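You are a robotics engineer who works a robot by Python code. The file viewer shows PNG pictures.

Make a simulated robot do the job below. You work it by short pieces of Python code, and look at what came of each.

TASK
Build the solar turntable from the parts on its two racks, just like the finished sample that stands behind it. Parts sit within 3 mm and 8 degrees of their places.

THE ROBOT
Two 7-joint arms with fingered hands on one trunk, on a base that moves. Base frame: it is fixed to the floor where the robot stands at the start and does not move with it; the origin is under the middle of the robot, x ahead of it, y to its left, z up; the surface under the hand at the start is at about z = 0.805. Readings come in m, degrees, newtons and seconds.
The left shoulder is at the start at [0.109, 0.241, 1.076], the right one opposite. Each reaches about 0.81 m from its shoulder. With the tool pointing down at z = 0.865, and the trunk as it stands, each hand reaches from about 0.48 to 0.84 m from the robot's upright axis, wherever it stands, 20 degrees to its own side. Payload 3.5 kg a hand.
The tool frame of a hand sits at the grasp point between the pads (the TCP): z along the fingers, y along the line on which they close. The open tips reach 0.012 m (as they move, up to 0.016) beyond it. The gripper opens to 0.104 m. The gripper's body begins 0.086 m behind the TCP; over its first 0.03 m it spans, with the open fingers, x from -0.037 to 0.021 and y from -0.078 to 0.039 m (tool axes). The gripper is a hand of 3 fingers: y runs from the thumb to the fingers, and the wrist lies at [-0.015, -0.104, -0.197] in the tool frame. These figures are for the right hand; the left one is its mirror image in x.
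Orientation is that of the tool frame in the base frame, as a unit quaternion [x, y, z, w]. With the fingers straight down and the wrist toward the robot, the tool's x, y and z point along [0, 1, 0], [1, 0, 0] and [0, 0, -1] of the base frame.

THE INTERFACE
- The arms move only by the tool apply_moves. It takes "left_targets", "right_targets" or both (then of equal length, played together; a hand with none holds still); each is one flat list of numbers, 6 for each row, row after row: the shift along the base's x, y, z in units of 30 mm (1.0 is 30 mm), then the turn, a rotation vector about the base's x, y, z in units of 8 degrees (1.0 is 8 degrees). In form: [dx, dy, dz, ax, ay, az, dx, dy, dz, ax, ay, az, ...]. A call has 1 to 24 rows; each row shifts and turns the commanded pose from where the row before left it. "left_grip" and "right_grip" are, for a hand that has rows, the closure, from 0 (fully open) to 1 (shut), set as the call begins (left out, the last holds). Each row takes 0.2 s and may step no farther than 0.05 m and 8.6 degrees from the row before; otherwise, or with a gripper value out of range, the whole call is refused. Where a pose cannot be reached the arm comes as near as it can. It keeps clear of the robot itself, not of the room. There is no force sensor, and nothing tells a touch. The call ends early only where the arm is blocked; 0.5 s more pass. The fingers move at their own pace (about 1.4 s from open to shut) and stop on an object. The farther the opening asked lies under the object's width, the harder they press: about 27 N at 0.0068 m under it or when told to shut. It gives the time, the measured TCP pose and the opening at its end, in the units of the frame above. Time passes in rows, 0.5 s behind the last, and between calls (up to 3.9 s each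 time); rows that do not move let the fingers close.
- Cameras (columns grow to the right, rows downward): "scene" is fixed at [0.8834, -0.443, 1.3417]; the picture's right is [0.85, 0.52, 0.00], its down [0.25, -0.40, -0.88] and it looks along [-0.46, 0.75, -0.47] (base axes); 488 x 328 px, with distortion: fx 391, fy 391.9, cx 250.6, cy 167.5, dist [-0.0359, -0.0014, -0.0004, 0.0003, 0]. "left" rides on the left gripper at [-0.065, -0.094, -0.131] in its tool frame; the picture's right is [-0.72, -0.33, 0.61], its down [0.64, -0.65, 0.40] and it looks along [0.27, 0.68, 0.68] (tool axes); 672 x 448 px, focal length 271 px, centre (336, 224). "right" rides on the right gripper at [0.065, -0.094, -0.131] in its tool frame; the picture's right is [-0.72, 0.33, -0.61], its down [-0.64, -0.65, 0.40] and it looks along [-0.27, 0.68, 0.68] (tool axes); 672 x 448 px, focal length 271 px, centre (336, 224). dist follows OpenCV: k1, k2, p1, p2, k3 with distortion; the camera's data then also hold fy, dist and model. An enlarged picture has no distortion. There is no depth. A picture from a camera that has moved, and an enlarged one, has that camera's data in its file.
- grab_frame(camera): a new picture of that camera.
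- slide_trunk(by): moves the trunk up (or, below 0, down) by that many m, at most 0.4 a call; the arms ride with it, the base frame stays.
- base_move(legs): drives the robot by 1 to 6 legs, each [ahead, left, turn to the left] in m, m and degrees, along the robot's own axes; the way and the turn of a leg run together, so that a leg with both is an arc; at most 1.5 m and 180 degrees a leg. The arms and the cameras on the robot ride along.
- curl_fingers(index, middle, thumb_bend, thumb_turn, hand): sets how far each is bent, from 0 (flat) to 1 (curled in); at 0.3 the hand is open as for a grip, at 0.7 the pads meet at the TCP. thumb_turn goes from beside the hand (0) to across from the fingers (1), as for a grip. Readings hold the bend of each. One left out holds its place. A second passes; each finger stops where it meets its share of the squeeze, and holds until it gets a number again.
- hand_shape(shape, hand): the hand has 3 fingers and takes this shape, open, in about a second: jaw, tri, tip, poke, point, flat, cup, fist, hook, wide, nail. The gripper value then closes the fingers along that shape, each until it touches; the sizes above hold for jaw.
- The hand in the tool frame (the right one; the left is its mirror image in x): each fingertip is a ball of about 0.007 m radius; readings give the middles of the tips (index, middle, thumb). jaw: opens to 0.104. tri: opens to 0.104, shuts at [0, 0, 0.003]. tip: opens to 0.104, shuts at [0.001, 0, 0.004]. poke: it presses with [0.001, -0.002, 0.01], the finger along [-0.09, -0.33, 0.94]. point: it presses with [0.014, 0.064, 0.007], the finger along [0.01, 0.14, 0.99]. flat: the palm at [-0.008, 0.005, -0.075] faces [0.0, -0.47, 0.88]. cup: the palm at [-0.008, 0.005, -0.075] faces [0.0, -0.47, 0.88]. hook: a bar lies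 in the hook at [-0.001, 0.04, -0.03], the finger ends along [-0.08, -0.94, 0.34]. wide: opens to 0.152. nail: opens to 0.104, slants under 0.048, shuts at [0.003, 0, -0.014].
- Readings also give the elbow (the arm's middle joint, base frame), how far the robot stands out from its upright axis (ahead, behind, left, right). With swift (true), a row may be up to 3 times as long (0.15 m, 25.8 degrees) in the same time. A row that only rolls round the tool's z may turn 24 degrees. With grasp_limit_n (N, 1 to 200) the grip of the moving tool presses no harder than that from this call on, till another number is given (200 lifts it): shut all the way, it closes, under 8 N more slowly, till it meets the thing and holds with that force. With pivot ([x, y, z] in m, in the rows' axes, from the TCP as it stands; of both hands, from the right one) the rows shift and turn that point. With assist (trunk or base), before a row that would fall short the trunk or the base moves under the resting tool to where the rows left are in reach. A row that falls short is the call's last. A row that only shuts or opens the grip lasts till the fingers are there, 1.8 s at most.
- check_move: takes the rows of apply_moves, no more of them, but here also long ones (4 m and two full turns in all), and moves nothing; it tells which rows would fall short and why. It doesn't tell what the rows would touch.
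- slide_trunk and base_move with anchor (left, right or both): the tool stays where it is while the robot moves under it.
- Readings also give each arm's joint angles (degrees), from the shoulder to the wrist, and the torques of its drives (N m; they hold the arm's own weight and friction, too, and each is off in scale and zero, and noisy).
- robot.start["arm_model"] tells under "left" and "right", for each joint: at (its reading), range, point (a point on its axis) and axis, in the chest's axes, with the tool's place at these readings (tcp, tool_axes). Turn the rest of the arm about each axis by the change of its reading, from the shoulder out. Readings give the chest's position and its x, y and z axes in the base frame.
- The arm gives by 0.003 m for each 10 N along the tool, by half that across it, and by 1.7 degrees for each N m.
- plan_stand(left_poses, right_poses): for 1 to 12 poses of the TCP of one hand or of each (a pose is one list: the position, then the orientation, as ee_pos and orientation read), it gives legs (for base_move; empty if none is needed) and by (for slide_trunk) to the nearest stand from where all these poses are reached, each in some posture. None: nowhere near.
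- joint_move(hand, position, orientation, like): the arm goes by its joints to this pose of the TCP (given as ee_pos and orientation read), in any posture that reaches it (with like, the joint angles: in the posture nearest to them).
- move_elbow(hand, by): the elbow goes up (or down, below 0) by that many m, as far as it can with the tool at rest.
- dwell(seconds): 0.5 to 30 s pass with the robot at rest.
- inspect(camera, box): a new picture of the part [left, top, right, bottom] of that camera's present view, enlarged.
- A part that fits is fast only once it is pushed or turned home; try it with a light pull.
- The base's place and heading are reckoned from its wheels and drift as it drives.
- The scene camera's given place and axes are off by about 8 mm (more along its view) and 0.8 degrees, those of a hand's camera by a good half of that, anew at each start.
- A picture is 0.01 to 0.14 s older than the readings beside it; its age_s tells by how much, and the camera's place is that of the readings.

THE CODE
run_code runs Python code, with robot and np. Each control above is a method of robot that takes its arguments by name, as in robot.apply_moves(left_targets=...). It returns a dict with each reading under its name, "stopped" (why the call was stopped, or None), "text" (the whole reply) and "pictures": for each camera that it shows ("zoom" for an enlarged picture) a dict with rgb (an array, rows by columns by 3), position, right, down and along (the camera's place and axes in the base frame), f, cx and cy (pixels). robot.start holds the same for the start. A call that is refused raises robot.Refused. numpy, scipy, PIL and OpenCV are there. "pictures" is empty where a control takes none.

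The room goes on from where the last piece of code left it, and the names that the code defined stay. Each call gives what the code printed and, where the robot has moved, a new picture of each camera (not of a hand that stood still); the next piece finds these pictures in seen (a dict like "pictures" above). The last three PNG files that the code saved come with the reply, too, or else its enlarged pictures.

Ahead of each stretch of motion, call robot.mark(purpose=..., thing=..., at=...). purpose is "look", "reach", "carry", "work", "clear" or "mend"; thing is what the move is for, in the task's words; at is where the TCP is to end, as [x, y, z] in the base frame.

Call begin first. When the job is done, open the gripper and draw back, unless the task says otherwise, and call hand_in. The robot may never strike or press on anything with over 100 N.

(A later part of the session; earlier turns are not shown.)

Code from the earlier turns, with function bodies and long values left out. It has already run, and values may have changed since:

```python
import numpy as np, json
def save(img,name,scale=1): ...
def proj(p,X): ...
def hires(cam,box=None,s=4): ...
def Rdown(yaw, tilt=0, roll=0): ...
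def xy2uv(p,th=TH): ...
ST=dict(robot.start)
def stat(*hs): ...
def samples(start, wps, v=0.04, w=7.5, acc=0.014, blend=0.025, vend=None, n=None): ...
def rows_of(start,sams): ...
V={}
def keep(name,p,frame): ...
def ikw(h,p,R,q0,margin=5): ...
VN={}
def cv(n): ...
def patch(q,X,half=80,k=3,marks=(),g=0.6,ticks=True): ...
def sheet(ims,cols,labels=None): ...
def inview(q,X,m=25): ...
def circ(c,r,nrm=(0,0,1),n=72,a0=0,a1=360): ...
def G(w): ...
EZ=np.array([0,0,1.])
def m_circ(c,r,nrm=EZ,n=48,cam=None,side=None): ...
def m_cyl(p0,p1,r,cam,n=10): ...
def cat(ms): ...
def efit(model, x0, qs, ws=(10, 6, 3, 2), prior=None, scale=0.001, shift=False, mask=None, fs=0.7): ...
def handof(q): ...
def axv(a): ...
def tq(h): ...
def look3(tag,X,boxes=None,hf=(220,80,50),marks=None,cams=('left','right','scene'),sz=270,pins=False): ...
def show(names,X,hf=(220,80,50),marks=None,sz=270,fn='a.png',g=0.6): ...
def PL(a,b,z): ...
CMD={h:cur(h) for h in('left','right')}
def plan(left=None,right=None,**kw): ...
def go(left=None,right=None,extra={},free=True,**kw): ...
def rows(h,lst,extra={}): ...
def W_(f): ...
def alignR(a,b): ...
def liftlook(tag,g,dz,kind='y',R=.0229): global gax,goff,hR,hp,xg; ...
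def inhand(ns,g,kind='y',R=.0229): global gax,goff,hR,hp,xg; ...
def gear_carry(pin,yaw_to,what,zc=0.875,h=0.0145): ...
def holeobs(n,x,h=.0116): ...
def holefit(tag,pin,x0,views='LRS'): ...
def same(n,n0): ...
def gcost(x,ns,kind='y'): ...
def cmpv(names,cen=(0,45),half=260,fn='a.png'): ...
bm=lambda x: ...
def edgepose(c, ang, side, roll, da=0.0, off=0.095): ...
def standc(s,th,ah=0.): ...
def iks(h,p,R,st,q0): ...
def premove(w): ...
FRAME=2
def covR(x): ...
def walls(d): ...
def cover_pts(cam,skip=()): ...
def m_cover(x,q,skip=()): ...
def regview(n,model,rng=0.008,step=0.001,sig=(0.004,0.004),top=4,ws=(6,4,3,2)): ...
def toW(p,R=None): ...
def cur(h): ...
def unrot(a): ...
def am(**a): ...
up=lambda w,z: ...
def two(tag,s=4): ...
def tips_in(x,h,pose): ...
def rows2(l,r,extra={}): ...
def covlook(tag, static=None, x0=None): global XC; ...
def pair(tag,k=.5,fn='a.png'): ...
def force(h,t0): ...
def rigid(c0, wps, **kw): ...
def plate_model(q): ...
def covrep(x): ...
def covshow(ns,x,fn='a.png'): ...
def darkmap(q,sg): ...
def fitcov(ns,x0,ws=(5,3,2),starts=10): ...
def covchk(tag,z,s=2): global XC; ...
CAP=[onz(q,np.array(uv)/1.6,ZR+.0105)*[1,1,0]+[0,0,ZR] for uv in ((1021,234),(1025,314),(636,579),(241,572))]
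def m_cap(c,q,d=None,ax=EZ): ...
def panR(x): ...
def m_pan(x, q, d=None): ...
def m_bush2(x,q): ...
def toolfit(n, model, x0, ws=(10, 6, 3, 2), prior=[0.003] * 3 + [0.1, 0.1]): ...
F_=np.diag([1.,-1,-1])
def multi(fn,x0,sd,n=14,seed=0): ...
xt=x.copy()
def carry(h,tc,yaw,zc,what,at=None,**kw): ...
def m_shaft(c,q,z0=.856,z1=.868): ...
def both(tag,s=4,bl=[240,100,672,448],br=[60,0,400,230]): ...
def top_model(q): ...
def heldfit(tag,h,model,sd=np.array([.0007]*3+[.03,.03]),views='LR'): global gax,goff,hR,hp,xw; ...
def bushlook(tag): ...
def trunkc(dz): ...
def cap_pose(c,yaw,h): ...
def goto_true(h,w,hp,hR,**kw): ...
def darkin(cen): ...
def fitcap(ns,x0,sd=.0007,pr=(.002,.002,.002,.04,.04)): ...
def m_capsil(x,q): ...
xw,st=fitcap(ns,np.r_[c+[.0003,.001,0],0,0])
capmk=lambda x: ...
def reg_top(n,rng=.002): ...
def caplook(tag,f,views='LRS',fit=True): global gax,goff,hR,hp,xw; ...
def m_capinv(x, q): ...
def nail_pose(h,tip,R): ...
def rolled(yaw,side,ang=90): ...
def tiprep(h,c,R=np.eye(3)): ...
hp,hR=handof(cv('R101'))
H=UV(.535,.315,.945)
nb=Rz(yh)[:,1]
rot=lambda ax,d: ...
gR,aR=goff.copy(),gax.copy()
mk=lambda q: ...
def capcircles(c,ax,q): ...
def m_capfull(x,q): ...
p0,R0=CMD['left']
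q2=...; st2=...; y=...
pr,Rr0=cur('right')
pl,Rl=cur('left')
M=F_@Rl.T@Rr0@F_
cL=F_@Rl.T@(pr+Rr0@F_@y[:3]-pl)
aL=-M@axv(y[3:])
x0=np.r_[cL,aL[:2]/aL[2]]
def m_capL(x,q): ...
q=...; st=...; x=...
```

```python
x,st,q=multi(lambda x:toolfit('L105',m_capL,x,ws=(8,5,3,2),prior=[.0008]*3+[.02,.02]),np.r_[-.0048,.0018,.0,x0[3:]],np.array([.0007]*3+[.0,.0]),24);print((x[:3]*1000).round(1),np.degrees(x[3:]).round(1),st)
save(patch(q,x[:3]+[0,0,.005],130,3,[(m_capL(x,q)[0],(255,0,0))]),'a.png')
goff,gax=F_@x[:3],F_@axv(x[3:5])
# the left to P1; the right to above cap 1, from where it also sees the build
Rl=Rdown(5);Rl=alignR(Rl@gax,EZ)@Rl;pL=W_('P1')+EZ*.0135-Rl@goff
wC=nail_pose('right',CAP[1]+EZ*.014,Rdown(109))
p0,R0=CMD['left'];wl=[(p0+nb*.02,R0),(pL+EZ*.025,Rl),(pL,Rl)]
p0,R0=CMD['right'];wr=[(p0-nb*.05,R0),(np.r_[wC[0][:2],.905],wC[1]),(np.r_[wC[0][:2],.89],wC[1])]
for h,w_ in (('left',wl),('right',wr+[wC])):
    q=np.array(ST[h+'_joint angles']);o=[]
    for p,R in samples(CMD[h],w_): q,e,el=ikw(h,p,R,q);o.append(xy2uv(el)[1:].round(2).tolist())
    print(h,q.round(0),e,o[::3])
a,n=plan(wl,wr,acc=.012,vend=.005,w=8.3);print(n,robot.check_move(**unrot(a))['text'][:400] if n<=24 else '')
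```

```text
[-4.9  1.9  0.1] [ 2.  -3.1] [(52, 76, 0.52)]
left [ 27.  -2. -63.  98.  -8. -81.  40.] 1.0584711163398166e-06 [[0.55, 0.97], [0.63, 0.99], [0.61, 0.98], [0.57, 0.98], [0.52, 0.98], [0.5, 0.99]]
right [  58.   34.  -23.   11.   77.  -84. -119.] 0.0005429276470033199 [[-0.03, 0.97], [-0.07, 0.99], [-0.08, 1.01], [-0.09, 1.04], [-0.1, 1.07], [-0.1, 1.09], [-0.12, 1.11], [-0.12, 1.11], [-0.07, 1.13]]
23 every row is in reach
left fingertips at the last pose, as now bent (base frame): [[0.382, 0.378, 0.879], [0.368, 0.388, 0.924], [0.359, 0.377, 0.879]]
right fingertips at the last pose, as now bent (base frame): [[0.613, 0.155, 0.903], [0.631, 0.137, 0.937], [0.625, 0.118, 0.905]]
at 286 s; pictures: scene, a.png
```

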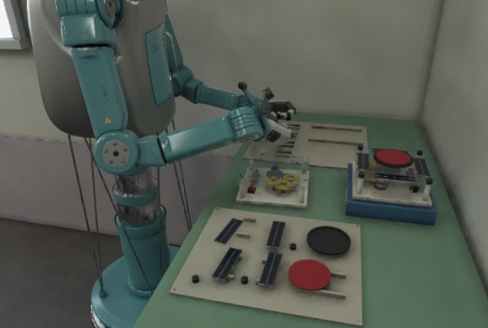

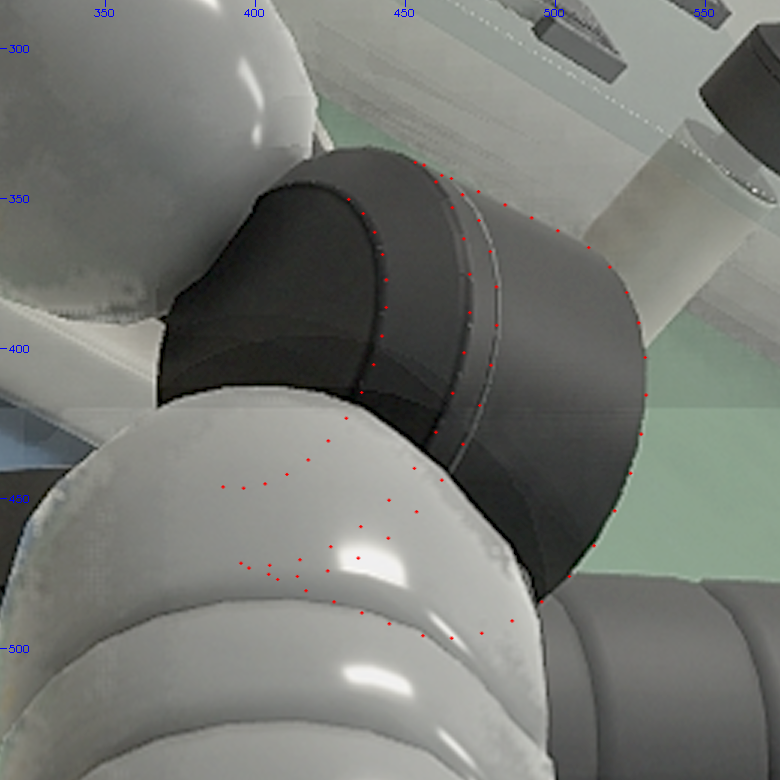

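```python
for yaw,roll in ((109,0),(105,0),(105,4),(105,8)):
    wC=nail_pose('right',CAP[1]+EZ*.0145,Rdown(yaw,0,-roll))
    q,e,el=ikw('right',*wC,np.array([47,57,-62,61,114,-51,-77.]));print(yaw,roll,q.round(0),round(e,4),(wC[0]+wC[1]@[-.015,-.104,-.197]).round(3))
    print('  ',robot.check_move(**unrot({'right_targets':rows_of(CMD['right'],[(CMD['right'][0]-nb*.05,CMD['right'][1]),(wC[0]+EZ*.09,wC[1]),wC])}))['text'][:300])
```

```text
109 0 [  61.   36.  -62.   11.  114.  -80. -119.] 0.0004 [0.67  0.047 1.001]
   every row is in reach
right fingertips at the last pose, as now bent (base frame): [[0.614, 0.155, 0.817], [0.631, 0.137, 0.851], [0.626, 0.118, 0.819]]
105 0 [  56.   43.  -61.   26.  115.  -74. -110.] 0.0 [0.663 0.044 1.001]
   every row is in reach
right fingertips at the last pose, as now bent (base frame): [[0.615, 0.155, 0.817], [0.631, 0.136, 0.851], [0.625, 0.118, 0.819]]
105 4 [  52.   48.  -60.   38.  116.  -68. -108.] 0.0 [0.651 0.041 1.002]
   every row is in reach
right fingertips at the last pose, as now bent (base frame): [[0.615, 0.156, 0.817], [0.629, 0.135, 0.852], [0.625, 0.118, 0.819]]
105 8 [  48.   52.  -58.   46.  117.  -62. -107.] 0.0001 [0.638 0.038 1.001]
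   every row is in reach
right fingertips at the last pose, as now bent (base frame): [[0.615, 0.155, 0.818], [0.627, 0.135, 0.853], [0.625, 0.118, 0.82]]
at 286 s; pictures: scene
```

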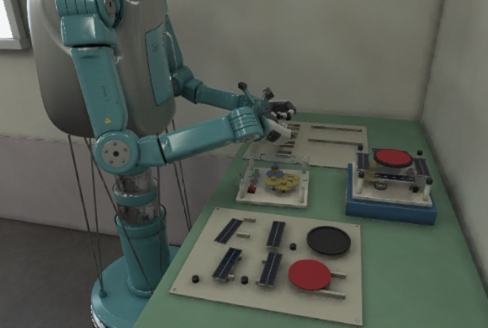

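```python
wC=nail_pose('right',CAP[1]+EZ*.0145,Rdown(105,0,-4))
p0,R0=CMD['right'];wr=[(p0-nb*.05,R0),(np.r_[wC[0][:2],.905],wC[1]),(np.r_[wC[0][:2],.88],wC[1])]
robot.mark(purpose='carry',thing='black cap',at=[float(x) for x in pL-EZ*.0105])
go(left=wl,right=wr,acc=.012,vend=.005,w=8.3)
def caplook(tag,h,f,views='LR'):
    global hp,hR,xw,goff,gax
    X=W_(f)+EZ*.012;o='left' if h=='right' else 'right';ns=look3(tag,X,boxes={h:(60,60),o:(40,36)});H_=h[0].upper();O_=o[0].upper()
    for cam,c in ((h,H_),(o,O_)):
        q=cv(c+tag);k=271.2/q['f'];P=np.array([PL(a,b,z) for a in(-.09,.09) for b in(-.09,.09) for z in(.81,.865)]);P=P[(P-q['position'])@q['along']>.02]
        uv=(proj(q,P)-[q['cx'],q['cy']])*k+[336,224];l,t=np.clip(uv.min(0),0,[672,448]);r,b=np.clip(uv.max(0),0,[672,448])
        if cam==h: l,r=(max(l,270),r) if h=='left' else (l,min(r,400))
        keep(c+tag+'w',hires(cam,[int(l),int(t),int(r),int(b)],3 if cam==h else 5),FRAME);reg_top(c+tag+'w',.002);VN[c+tag]=VN[c+tag+'w']
    hp,hR=handof(cv(H_+tag));a=hR@gax;x0=np.r_[hp+hR@goff,a[:2]/a[2]];Z=W_(f)+EZ*.003
    print('by hand pose',((x0[:3]-Z)*1000).round(2),np.degrees(x0[3:]).round(1),'hand-cmd',((hp-CMD[h][0])*1000).round(1),tq(h),ST[h+'_width'])
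    qs=[cv(n) for n in ns if n[0] in views]
    xw,st=multi(lambda x:efit(lambda x,q:cat([m_capL(x,q),m_capsil(x,q)]),x,qs,ws=(6,4,3,2),prior=[.001]*3+[.03,.03],scale=[1e-3]*3+[.02,.02]),x0,np.array([.0005]*3+[.01,.01]),8)
    print('fit',((xw[:3]-Z)*1000).round(2),np.degrees(xw[3:]).round(1),st)
    hf={H_:170,O_:70,'S':45}
    show(ns,X,hf=[hf[n[0]] for n in ns],marks=lambda q:[(m_capL(xw,q)[0],(255,0,0)),(np.array([W_(f)+EZ*z for z in np.arange(0,.0105,.001)]),(0,255,0))])
caplook('106','left','P1')
```

```text
left 23 rows; err mm [ 1.3 -0.4 -1.9] deg [ 0.17  0.08 -0.04] w 0.0049 elbow uv [0.233 0.514 0.998] tq [7.61, -6.01, 2.16, 4.39]
right 23 rows; err mm [-0.9 -0.9  2.1] deg [0.04 0.08 0.12] w 0.0234 elbow uv [ 0.351 -0.139  1.095] tq [10.47, 7.62, 2.73, 3.57]
L106w pose fix mm [-0.8  0.5  0.4] deg [-0.05  0.    0.16] inl 463 / 565 0.45
R106w pose fix mm [0.9 0.9 0.1] deg [-0.03 -0.    0.07] inl 475 / 584 0.5
by hand pose [-0.26 -1.44  9.79] [ 0.2 -0. ] hand-cmd [-0.8 -1.3  0. ] [ 7.61 -6.01  2.16  4.39 -0.41  0.5   0.09] 0.0049
fit [ 0.06 -0.83  7.84] [-0.9 -0.8] [(88, 132, 0.46), (0, 132, 0)]
at 291 s; pictures: scene, right, left, a.png
```

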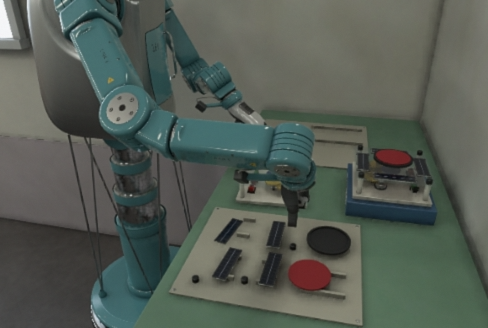

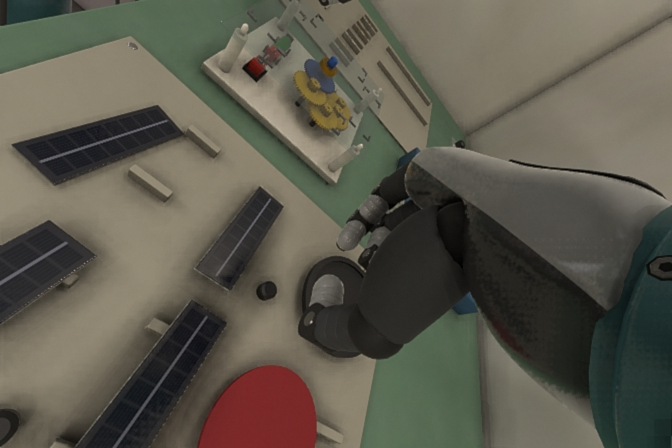

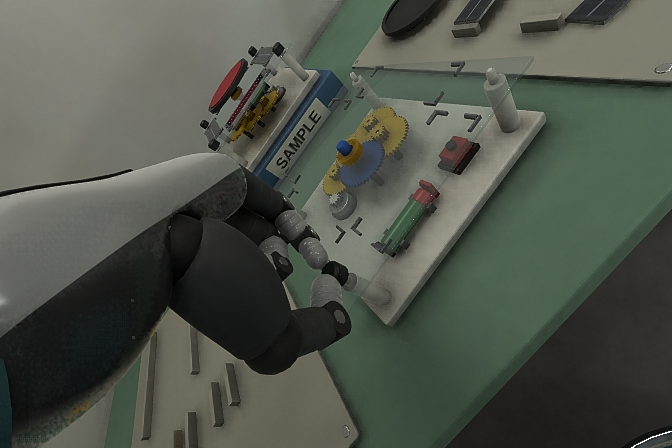

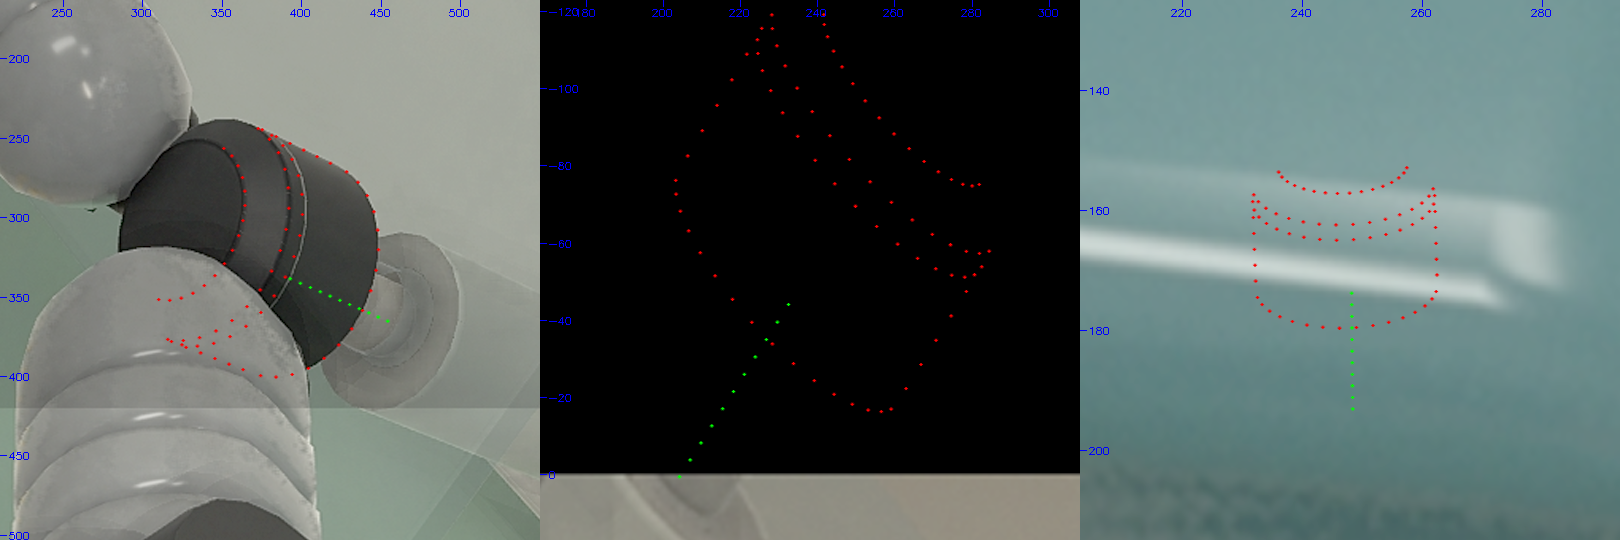

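```python
x=np.r_[W_('P1')+[-.0002,-.001,.0112],xw[3:]*.5];goff,gax=hR.T@(x[:3]-hp),hR.T@axv(x[3:5])
rows('left',[(.0002,.001,0),(0,0,-.0015),(0,0,-.0015),(0,0,-.0015)])
caplook('107','left','P1',views='L')
```

```text
L107w pose fix mm [ 0.3 -0.7  0.3] deg [-0.08  0.02 -0.05] inl 454 / 554 0.46
R107w pose fix mm [0.8 0.7 0.3] deg [-0.02 -0.02  0.05] inl 483 / 581 0.5
by hand pose [-0.   -1.18  5.56] [-0.6 -0.3] hand-cmd [-0.8 -2.5  1.9] [ 6.83 -4.    2.16  3.93 -0.22  0.04  0.  ] 0.0057
fit [ 0.93 -0.76  4.72] [-2.4 -0.4] [(95, 132, 0.53)]
at 292 s; pictures: scene, a.png
```

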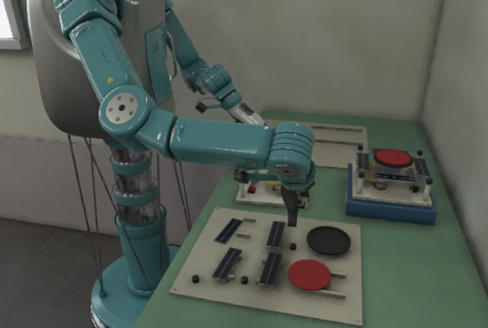

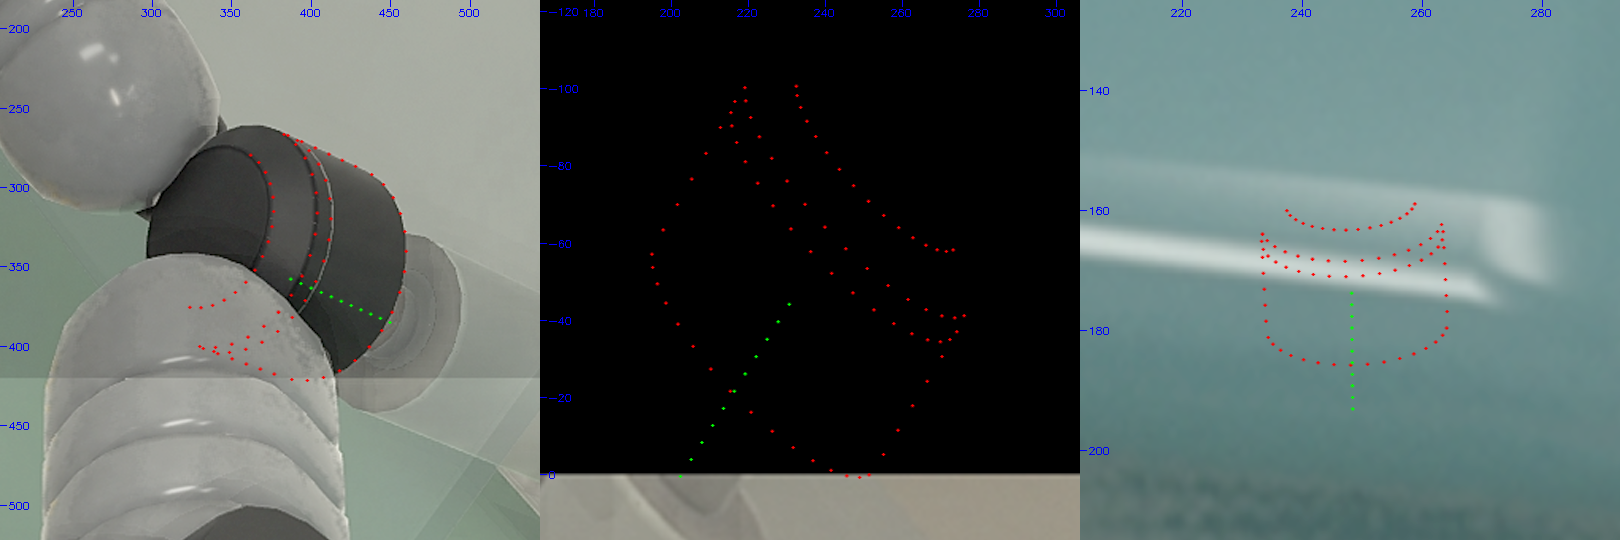

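```python
rows('left',[(0,0,.002),(-.0006,.0004,.0012)])
caplook('108','left','P1',views='L')
def perp(h,tag,x,f):
    d=(x[:3]-cv(h[0].upper()+tag)['position']);e=np.array([-d[1],d[0],0]);e/=np.linalg.norm(e);print('across the ray',((x[:3]-W_(f))@e*1000).round(2),'along',e.round(2),'ray',(d/np.linalg.norm(d)).round(2))
perp('left','108',xw,'P1')
```

```text
L108w pose fix mm [ 0.2 -0.7 -0.3] deg [-0.03 -0.1   0.01] inl 454 / 563 0.44
R108w pose fix mm [0.9 0.8 0.2] deg [-0.02 -0.01  0.04] inl 481 / 590 0.49
by hand pose [-0.13 -0.26  7.08] [-0.4 -0.4] hand-cmd [-0.3 -1.9  0.2] [ 8.19 -4.79  2.04  4.73 -0.32  0.28  0.  ] 0.0053
fit [-1.42 -1.97 10.05] [-2.6 -1. ] [(85, 132, 0.58)]
across the ray -0.6 along [-0.64  0.77  0.  ] ray [ 0.54  0.45 -0.71]
at 293 s; pictures: scene, a.png
```

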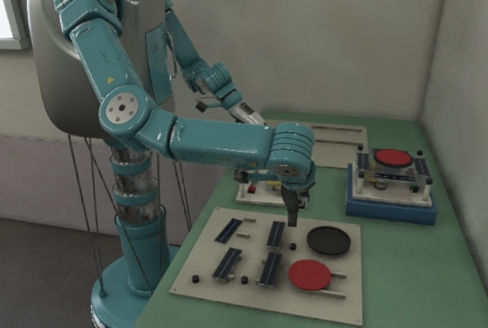

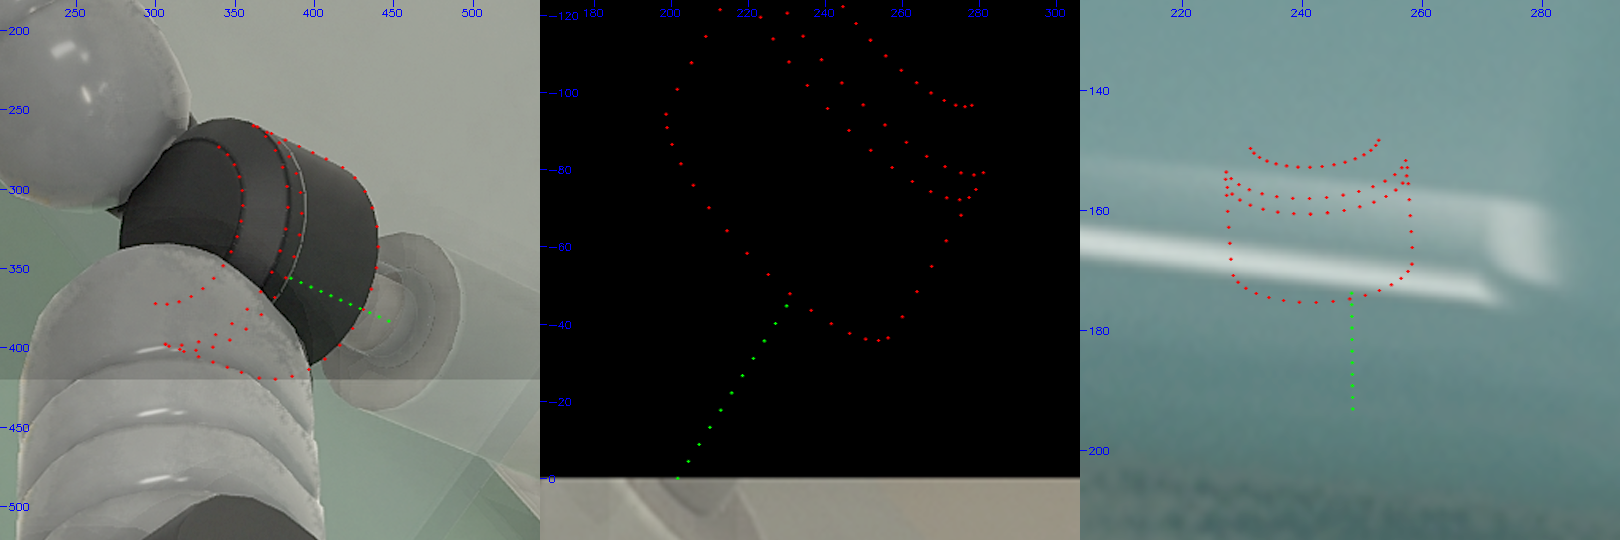

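```python
def capT(n,x0,yfix):
    md=lambda x,q:(lambda z:cat([m_capL(z,q),m_capsil(z,q)]))(np.r_[x[0],yfix,x[1],x[3],x[4]])
    x,st,q=multi(lambda x:toolfit(n,md,x,ws=(8,5,3,2),prior=[.002,.002,1,.05,.05]),np.r_[x0[0],x0[2],0,x0[3:5]],np.array([.0006,.0006,0,.01,.01]),8)
    return np.r_[x[0],yfix,x[1],x[3],x[4]],st
for n in ('L105','L106','L107','L108'):
    x,st=capT(n,np.r_[-.0049,.0019,-.0007,.03,-.05],.0019);hp,hR=handof(cv(n));c=hp+hR@F_@x[:3];a=hR@F_@axv(x[3:])
    print(n,(x[:3]*1000).round(2),np.degrees(x[3:]).round(1),st,'world',((c-W_('P1')-EZ*.003)*1000).round(2),np.degrees(a[:2]).round(1),V[n]['st']['left_fingertips'][::2])
```

```text
L105 [-4.89  1.9   0.1 ] [ 2.1 -3.1] [(88, 132, 0.51)] world [34.21 88.26 92.45] [-23.8  52.1] [[-0.0041, 0.0092, -0.0129], [-0.0036, -0.0137, -0.0145]]
L106 [-4.53  1.9  -1.48] [ 1.1 -1.9] [(83, 132, 0.45)] world [-0.23 -1.04  8.23] [-0.9 -1. ] [[-0.0021, 0.008, -0.0133], [-0.0025, -0.0137, -0.0137]]
L107 [-4.74  1.9  -1.17] [ 1.7 -1.4] [(84, 132, 0.47)] world [-0.03 -1.44  5.9 ] [-1.6 -0.3] [[-0.004, 0.0081, -0.0133], [-0.0027, -0.0141, -0.0149]]
L108 [-5.17  1.9  -0.29] [ 1. -1.] [(78, 132, 0.38)] world [-0.16 -0.98  8.28] [-1.7 -1.1] [[-0.0027, 0.0088, -0.013], [-0.0027, -0.0141, -0.0149]]
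at 293 s; pictures: none, as the robot has not moved
```

```python
def capquick(tag,h,f,yfix):
    global hp,hR,xt,xw
    H_=h[0].upper();X=W_(f)+EZ*.012;look3(tag,X,boxes={h:(60,60)},cams=(h,))
    keep(H_+tag+'w',hires(h,[270,40,600,340] if h=='left' else [0,60,400,448],3),FRAME);reg_top(H_+tag+'w',.002);VN[H_+tag]=VN[H_+tag+'w']
    xt,st=capT(H_+tag,xt,yfix);hp,hR=handof(cv(H_+tag));c=hp+hR@F_@xt[:3];a=hR@F_@axv(xt[3:]);xw=np.r_[c,a[:2]/a[2]]
    print('in hand',(xt[:3]*1000).round(2),st,'cap - seat',((c-W_(f)-EZ*.003)*1000).round(2),np.degrees(a[:2]).round(1),'hand-cmd',((hp-CMD[h][0])*1000).round(1),tq(h),ST[h+'_width'])
    show([H_+tag],X,hf=[170],marks=lambda q:[(m_capL(xw,q)[0],(255,0,0)),(np.array([W_(f)+EZ*z for z in np.arange(0,.0105,.001)]),(0,255,0))])
xt=x.copy()
rows('left',[(.0001,.0013,-.0003,.5,.8,0)])
capquick('109','left','P1',.0019)
```

```text
L109w pose fix mm [-0.1 -1.4 -0.6] deg [-0.07 -0.23 -0.01] inl 464 / 560 0.44
in hand [-5.2   1.9  -0.21] [(81, 132, 0.46)] cap - seat [-0.12 -0.6   8.84] [-1.5 -1.9] hand-cmd [-0.4 -2.8  1. ] [ 8.26 -5.38  2.4   4.42 -0.27  0.29 -0.03] 0.0053
at 293 s; pictures: scene, a.png
```

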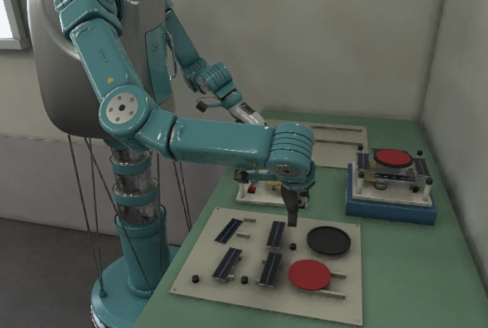

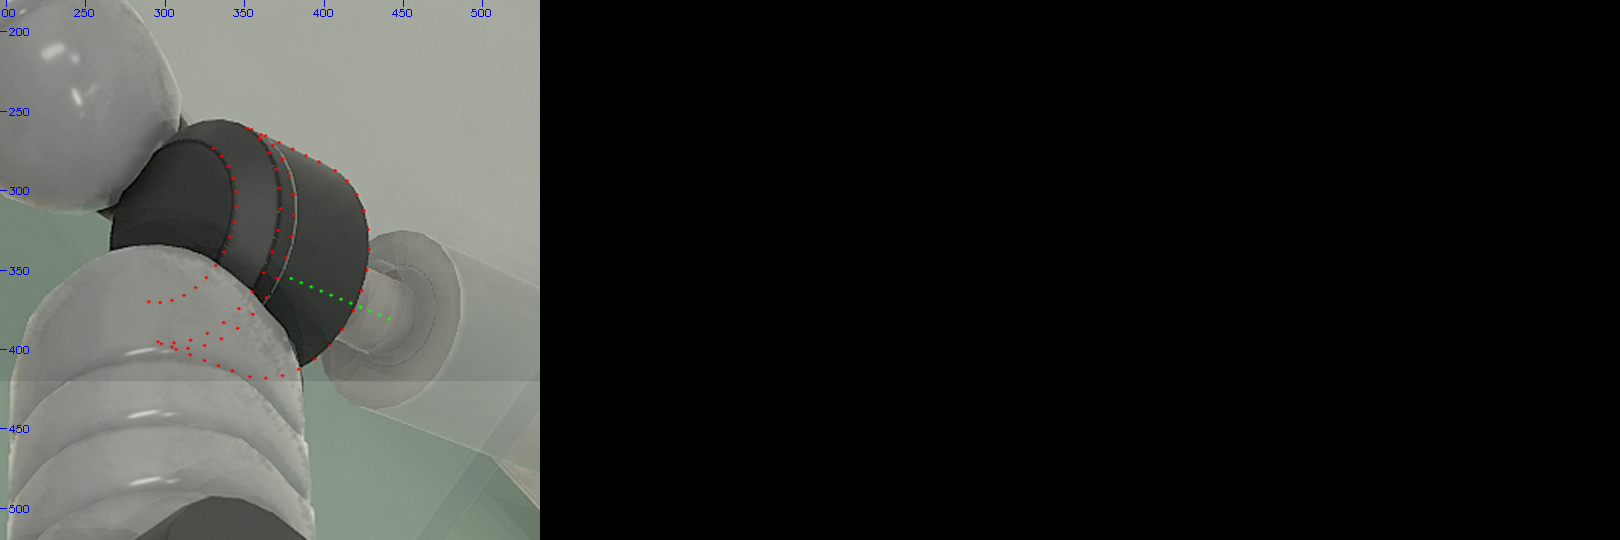

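```python
rows('left',[(.0001,.0007,-.001),(0,0,-.0015),(0,0,-.0015),(0,0,-.001)])
capquick('110','left','P1',.0019)
```

```text
L110w pose fix mm [0.1 0.6 0.6] deg [-0.12 -0.08 -0.01] inl 453 / 561 0.45
in hand [-5.38  1.9  -0.13] [(81, 132, 0.41)] cap - seat [0.5  0.28 2.73] [-1.4 -1.4] hand-cmd [ 0.2 -2.5 -0.1] [ 8.19 -5.75  2.21  4.79 -0.48  0.56  0.04] 0.0053
at 294 s; pictures: scene, left, a.png
```

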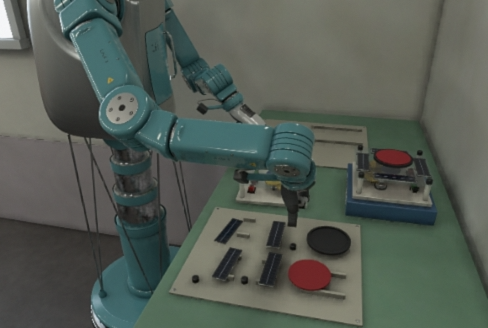

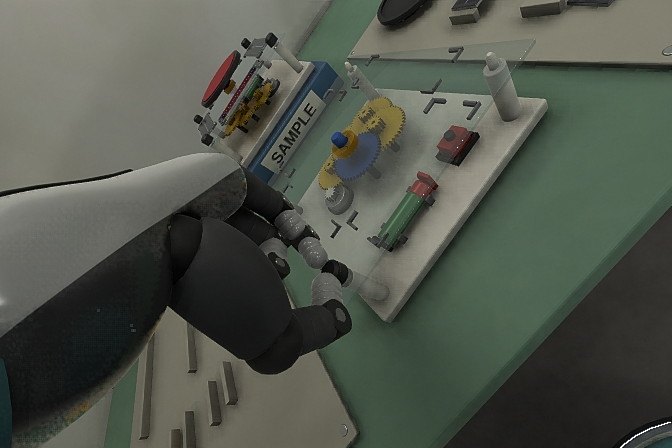

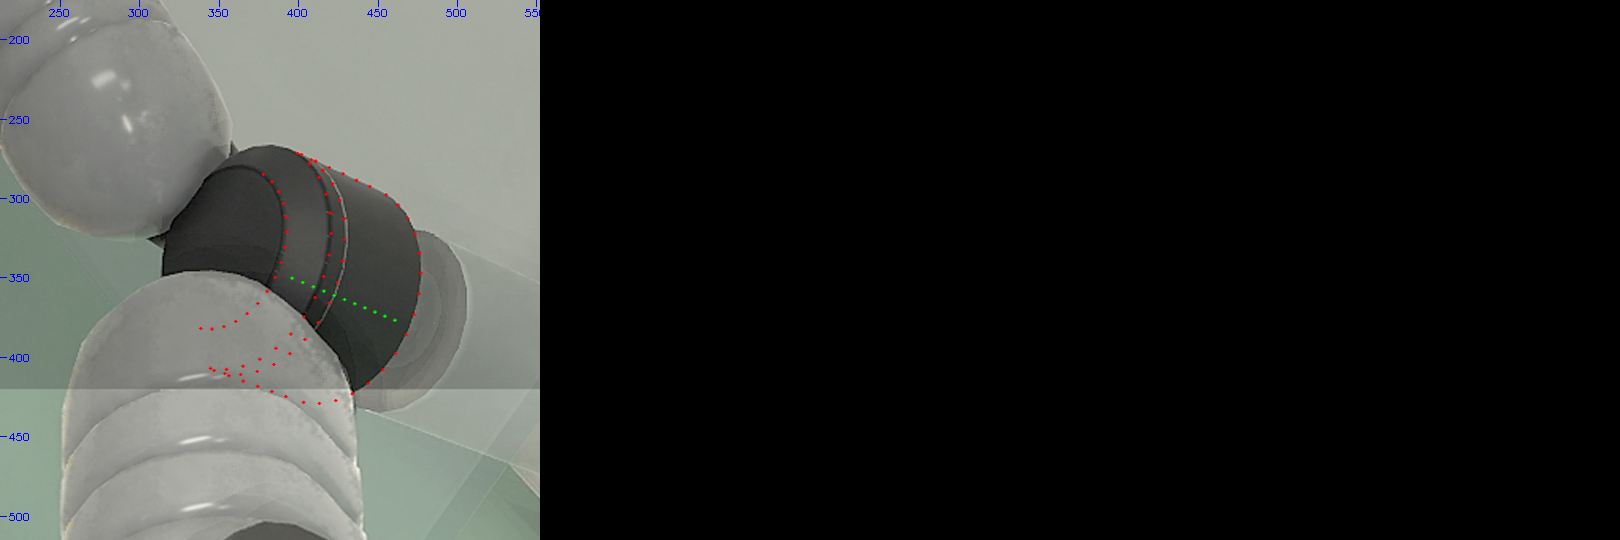

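```python
robot.mark(purpose="work", thing="black cap", at=[float(x) for x in CMD['left'][0]-EZ*.003])
rows('left',[(0,0,-.002),(0,0,-.002),(0,0,-.002),(0,0,-.0015)])
capquick('111','left','P1',.0019)
```

```text
L111w pose fix mm [-0.  -0.   0.1] deg [-0.07 -0.02  0.03] inl 449 / 564 0.46
in hand [-5.38  1.9   0.6 ] [(86, 132, 0.48)] cap - seat [ 0.23 -0.05  0.87] [-1.3 -1.1] hand-cmd [-0.1 -2.8  4.8] [ 5.78 -3.47  1.18  2.15 -0.01  0.64  0.12] 0.0066
at 296 s; pictures: scene, a.png
```

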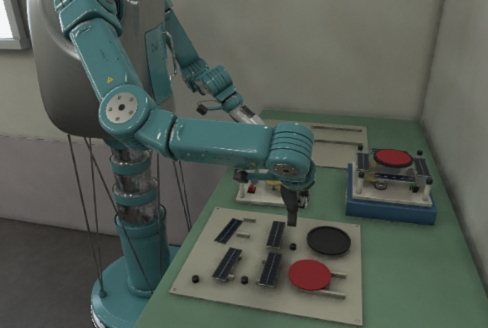

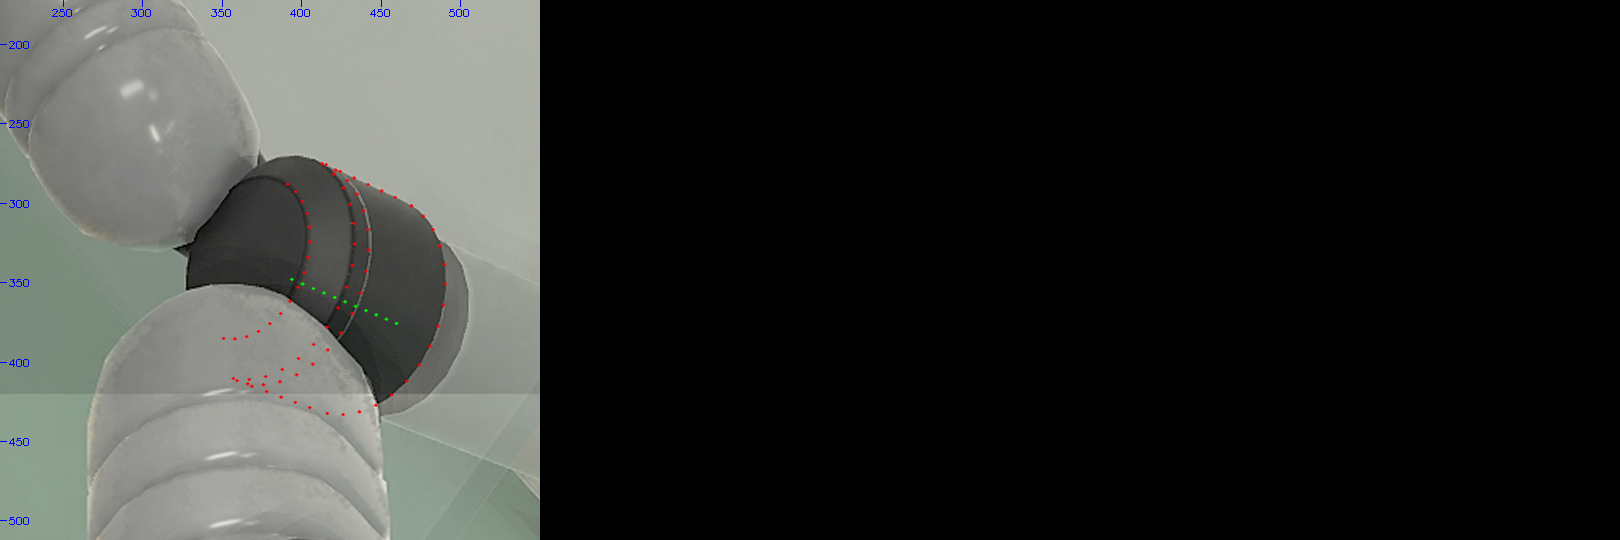

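```python
ns=['L76s','R76s','L84s','R84s','S76s']
c0=np.array([0.639,0.486,0.895])
for n in ns:
    q=cv(n)
    if not inview(q,c0,5): print(n,'out');continue
    xc,st=multi(lambda x:efit(lambda x,q:(lambda z:cat([m_capL(z,q),m_capsil(z,q)]))(np.r_[x,0,0]),x,[q],ws=(8,5,3,2),prior=[.0005]*3),c0,np.array([.001]*3),10)
    # the post under it: only its height is free
    o=[]
    for z0 in (-.0025,-.003,-.0035,-.004):
        z,s2=efit(lambda z,q:cat([m_circ(xc+EZ*z[0],.006,EZ,40,q['position'],'near')]),[z0],[q],ws=(3,2));o.append((round(z[0]*1000,2),s2[0][0]))
    zb,s3=efit(lambda z,q:cat([m_circ(xc+EZ*z[0],.006,EZ,40,q['position'],'near')]),[-.0445],[q],ws=(8,4,2))
    print(n,xc,st,'shoulder',o,'foot',zb*1000,s3)
    if n=='L76s': qa,xa=q,xc
    if n=='R76s': qb,xb_=q,xc
save(sheet([patch(q,x-EZ*.002,110,3.6,[(m_capL(np.r_[x,0,0],q)[0],(255,0,0)),(circ(x-EZ*.003,.006,EZ,30),(0,255,0)),(circ(x-EZ*.004,.006,EZ,30),(0,0,255))]) for q,x in ((qa,xa),(qb,xb_))],2),'a.png')
```

```text
L76s [0.6432 0.486  0.893 ] [(116, 132, 0.46)] shoulder [(np.float64(-3.2), 19), (np.float64(-3.2), 19), (np.float64(-3.2), 19), (np.float64(-3.77), 18)] foot [-44.8798] [(20, 20, 0.51)]
R76s [0.6432 0.4882 0.8915] [(118, 132, 0.39)] shoulder [(np.float64(-3.18), 18), (np.float64(-3.18), 18), (np.float64(-3.18), 18), (np.float64(-3.9), 16)] foot [-44.8908] [(20, 20, 0.38)]
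L84s [0.6436 0.4885 0.8944] [(98, 132, 0.34)] shoulder [(np.float64(-2.72), 13), (np.float64(-3.22), 20), (np.float64(-3.22), 20), (np.float64(-3.76), 18)] foot [-44.7074] [(20, 20, 0.28)]
R84s [0.6426 0.489  0.8944] [(121, 132, 0.5)] shoulder [(np.float64(-2.65), 10), (np.float64(-3.23), 20), (np.float64(-3.23), 20), (np.float64(-3.84), 20)] foot [-44.4433] [(20, 20, 0.23)]
S76s [0.6379 0.4978 0.8903] [(110, 132, 0.34)] shoulder [(np.float64(-3.08), 20), (np.float64(-3.08), 20), (np.float64(-3.08), 20), (np.float64(-3.08), 20)] foot [-44.8951] [(10, 20, 0.28)]
at 296 s; pictures: a.png
```

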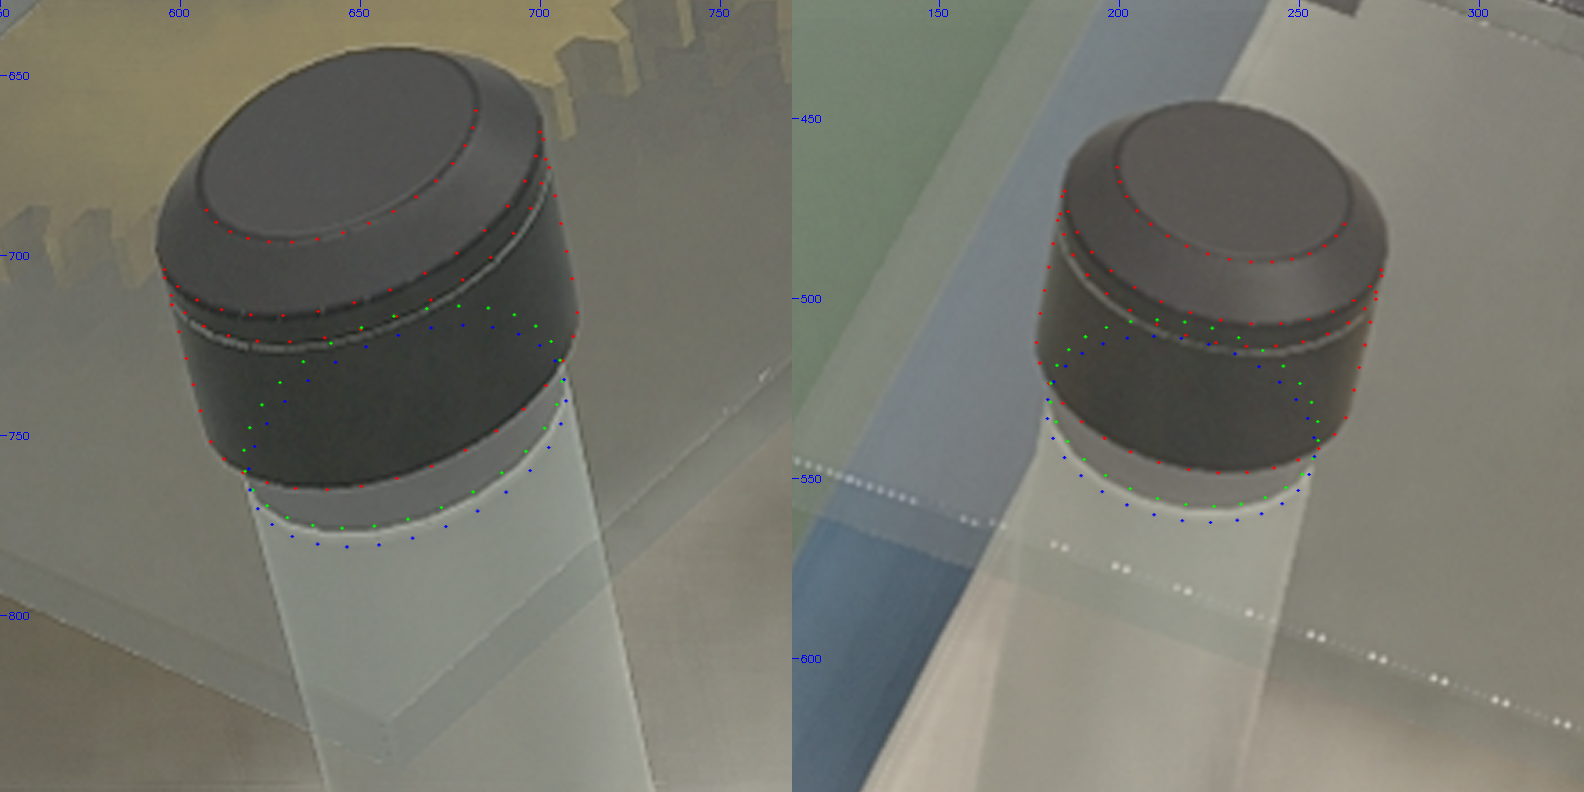

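```python
import inspect as _ins
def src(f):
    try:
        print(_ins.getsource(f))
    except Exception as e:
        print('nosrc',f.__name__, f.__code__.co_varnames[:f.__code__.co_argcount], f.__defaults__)
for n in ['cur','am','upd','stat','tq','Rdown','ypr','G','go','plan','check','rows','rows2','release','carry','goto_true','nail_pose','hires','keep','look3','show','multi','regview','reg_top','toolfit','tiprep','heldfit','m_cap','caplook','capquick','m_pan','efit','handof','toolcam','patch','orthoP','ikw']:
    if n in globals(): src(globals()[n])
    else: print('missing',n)
print(stat())
```

```text
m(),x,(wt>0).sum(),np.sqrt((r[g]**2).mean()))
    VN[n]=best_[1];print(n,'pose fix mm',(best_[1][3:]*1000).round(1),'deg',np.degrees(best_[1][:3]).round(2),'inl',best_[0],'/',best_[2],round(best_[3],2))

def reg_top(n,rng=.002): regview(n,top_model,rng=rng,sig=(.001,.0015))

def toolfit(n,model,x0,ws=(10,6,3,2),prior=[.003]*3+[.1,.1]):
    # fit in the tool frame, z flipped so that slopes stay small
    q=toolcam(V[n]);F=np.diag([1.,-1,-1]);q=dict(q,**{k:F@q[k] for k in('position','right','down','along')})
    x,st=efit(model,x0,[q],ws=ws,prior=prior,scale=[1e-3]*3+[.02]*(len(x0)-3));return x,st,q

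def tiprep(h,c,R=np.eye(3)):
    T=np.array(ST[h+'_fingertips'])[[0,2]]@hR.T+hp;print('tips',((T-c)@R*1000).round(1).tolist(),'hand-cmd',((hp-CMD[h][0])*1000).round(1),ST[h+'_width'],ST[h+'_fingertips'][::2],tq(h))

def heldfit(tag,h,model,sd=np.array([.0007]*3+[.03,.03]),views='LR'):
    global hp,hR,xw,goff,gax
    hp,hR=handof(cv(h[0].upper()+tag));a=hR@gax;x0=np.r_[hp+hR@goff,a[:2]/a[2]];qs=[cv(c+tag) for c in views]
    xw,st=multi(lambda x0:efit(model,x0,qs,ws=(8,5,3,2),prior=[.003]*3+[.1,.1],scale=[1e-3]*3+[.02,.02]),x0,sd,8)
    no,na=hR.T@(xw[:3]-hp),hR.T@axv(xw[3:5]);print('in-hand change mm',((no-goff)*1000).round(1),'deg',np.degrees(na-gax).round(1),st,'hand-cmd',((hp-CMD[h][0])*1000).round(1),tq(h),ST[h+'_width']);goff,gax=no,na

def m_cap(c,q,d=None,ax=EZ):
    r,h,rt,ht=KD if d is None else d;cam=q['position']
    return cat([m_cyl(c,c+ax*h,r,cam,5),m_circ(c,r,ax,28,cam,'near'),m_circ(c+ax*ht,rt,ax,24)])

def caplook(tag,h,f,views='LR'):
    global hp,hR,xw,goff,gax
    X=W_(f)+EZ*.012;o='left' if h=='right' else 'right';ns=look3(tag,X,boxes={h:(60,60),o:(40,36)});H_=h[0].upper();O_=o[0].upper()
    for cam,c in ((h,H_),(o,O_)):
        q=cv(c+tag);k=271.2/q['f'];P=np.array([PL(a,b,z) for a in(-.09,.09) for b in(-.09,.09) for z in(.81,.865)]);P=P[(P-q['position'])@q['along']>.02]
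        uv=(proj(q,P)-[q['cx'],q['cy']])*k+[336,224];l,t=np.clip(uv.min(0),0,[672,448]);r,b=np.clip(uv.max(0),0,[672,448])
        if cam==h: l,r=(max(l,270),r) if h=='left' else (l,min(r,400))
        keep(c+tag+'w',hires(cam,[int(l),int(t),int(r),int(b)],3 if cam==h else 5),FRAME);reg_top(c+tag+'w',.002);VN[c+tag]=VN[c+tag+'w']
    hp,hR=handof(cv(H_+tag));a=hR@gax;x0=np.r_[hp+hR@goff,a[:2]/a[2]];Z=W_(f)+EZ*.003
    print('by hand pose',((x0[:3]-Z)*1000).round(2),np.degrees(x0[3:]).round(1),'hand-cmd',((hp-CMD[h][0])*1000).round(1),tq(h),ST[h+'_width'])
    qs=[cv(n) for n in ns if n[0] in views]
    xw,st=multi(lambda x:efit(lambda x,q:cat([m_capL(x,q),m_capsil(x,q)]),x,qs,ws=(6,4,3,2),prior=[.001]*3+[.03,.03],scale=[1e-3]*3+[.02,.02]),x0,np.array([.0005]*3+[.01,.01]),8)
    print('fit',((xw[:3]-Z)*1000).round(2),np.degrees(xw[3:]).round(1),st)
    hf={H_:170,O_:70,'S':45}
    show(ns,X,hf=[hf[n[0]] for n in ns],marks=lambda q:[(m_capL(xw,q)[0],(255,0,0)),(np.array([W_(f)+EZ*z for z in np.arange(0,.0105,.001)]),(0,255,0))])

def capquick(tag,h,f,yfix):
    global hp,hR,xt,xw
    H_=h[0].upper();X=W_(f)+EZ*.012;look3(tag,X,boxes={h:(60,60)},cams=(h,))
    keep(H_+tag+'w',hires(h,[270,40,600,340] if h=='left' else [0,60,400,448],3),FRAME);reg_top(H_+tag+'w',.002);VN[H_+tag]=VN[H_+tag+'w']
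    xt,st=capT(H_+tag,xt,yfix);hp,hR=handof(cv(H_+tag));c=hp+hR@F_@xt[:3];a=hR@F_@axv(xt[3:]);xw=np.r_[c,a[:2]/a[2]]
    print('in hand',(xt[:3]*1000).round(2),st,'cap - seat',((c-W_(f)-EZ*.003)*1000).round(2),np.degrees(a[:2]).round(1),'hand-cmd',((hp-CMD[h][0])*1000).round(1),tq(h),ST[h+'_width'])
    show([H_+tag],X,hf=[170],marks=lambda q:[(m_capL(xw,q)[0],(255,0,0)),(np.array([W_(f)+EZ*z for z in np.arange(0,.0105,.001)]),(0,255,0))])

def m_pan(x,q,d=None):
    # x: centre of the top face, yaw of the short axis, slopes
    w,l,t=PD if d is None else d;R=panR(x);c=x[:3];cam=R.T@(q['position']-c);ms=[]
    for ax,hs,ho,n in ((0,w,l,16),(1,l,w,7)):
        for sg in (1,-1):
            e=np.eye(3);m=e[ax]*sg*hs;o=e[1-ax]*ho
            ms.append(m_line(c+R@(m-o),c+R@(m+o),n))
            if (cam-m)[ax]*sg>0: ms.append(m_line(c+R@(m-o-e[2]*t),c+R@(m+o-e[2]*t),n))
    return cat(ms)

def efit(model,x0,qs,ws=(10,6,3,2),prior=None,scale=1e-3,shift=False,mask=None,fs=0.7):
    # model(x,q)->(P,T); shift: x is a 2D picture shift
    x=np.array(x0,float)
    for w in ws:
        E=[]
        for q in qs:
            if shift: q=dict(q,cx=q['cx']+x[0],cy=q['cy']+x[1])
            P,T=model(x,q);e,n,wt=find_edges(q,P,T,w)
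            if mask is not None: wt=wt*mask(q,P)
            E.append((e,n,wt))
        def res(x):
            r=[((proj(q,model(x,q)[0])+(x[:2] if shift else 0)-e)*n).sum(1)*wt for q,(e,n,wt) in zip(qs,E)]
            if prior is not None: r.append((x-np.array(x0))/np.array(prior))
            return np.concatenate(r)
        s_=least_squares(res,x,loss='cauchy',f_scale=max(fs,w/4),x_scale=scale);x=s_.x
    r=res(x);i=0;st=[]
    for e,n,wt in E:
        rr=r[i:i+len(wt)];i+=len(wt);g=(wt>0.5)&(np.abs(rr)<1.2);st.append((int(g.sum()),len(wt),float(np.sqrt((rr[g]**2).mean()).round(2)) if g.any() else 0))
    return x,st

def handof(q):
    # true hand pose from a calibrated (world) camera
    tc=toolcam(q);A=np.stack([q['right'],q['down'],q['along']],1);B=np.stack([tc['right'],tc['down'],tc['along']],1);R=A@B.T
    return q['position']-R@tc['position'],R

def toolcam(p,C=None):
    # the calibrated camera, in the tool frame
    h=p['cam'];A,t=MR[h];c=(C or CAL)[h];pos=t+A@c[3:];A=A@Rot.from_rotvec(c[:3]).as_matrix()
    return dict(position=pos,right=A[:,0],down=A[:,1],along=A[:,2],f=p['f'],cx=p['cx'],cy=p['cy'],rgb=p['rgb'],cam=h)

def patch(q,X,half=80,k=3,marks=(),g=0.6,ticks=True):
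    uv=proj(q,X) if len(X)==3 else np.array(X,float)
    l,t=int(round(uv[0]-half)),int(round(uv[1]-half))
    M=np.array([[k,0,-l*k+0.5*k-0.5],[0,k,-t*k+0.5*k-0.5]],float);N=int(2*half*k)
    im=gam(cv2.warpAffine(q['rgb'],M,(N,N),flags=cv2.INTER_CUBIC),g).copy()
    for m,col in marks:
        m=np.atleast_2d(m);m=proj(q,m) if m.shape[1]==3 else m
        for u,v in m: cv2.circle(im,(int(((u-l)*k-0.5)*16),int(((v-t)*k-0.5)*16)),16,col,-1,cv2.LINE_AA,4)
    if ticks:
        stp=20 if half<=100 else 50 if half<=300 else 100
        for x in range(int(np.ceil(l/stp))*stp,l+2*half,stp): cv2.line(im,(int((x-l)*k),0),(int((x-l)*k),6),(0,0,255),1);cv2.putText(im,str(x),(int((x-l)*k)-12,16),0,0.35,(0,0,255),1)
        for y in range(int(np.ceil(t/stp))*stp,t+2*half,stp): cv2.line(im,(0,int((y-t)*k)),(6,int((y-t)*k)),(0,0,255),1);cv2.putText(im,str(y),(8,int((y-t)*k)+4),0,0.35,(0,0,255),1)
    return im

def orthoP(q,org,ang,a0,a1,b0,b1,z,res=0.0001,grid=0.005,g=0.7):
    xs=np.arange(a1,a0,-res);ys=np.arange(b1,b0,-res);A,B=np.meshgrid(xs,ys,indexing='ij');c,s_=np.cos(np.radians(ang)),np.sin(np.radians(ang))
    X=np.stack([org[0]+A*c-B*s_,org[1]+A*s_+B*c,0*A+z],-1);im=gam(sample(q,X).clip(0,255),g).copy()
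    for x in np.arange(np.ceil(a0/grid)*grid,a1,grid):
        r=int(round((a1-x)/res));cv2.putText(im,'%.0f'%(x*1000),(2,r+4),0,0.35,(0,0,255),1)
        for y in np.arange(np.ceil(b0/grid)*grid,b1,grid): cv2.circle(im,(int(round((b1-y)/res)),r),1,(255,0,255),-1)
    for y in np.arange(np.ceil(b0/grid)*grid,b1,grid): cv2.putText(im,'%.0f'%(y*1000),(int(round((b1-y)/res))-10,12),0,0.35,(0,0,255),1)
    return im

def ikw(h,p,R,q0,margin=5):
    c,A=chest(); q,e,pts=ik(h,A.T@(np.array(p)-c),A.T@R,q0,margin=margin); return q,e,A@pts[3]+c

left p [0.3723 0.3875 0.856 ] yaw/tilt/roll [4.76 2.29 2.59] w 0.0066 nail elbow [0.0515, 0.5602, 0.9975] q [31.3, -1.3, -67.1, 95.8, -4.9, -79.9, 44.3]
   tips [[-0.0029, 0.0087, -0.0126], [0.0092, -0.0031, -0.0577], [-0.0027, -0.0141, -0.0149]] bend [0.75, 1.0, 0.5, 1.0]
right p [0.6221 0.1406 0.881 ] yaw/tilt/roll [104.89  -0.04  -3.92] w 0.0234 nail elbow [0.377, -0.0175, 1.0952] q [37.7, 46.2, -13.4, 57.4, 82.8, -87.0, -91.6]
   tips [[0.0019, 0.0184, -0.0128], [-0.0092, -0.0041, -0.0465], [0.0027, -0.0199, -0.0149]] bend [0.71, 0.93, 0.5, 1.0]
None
at 296 s; pictures: none, as the robot has not moved
```

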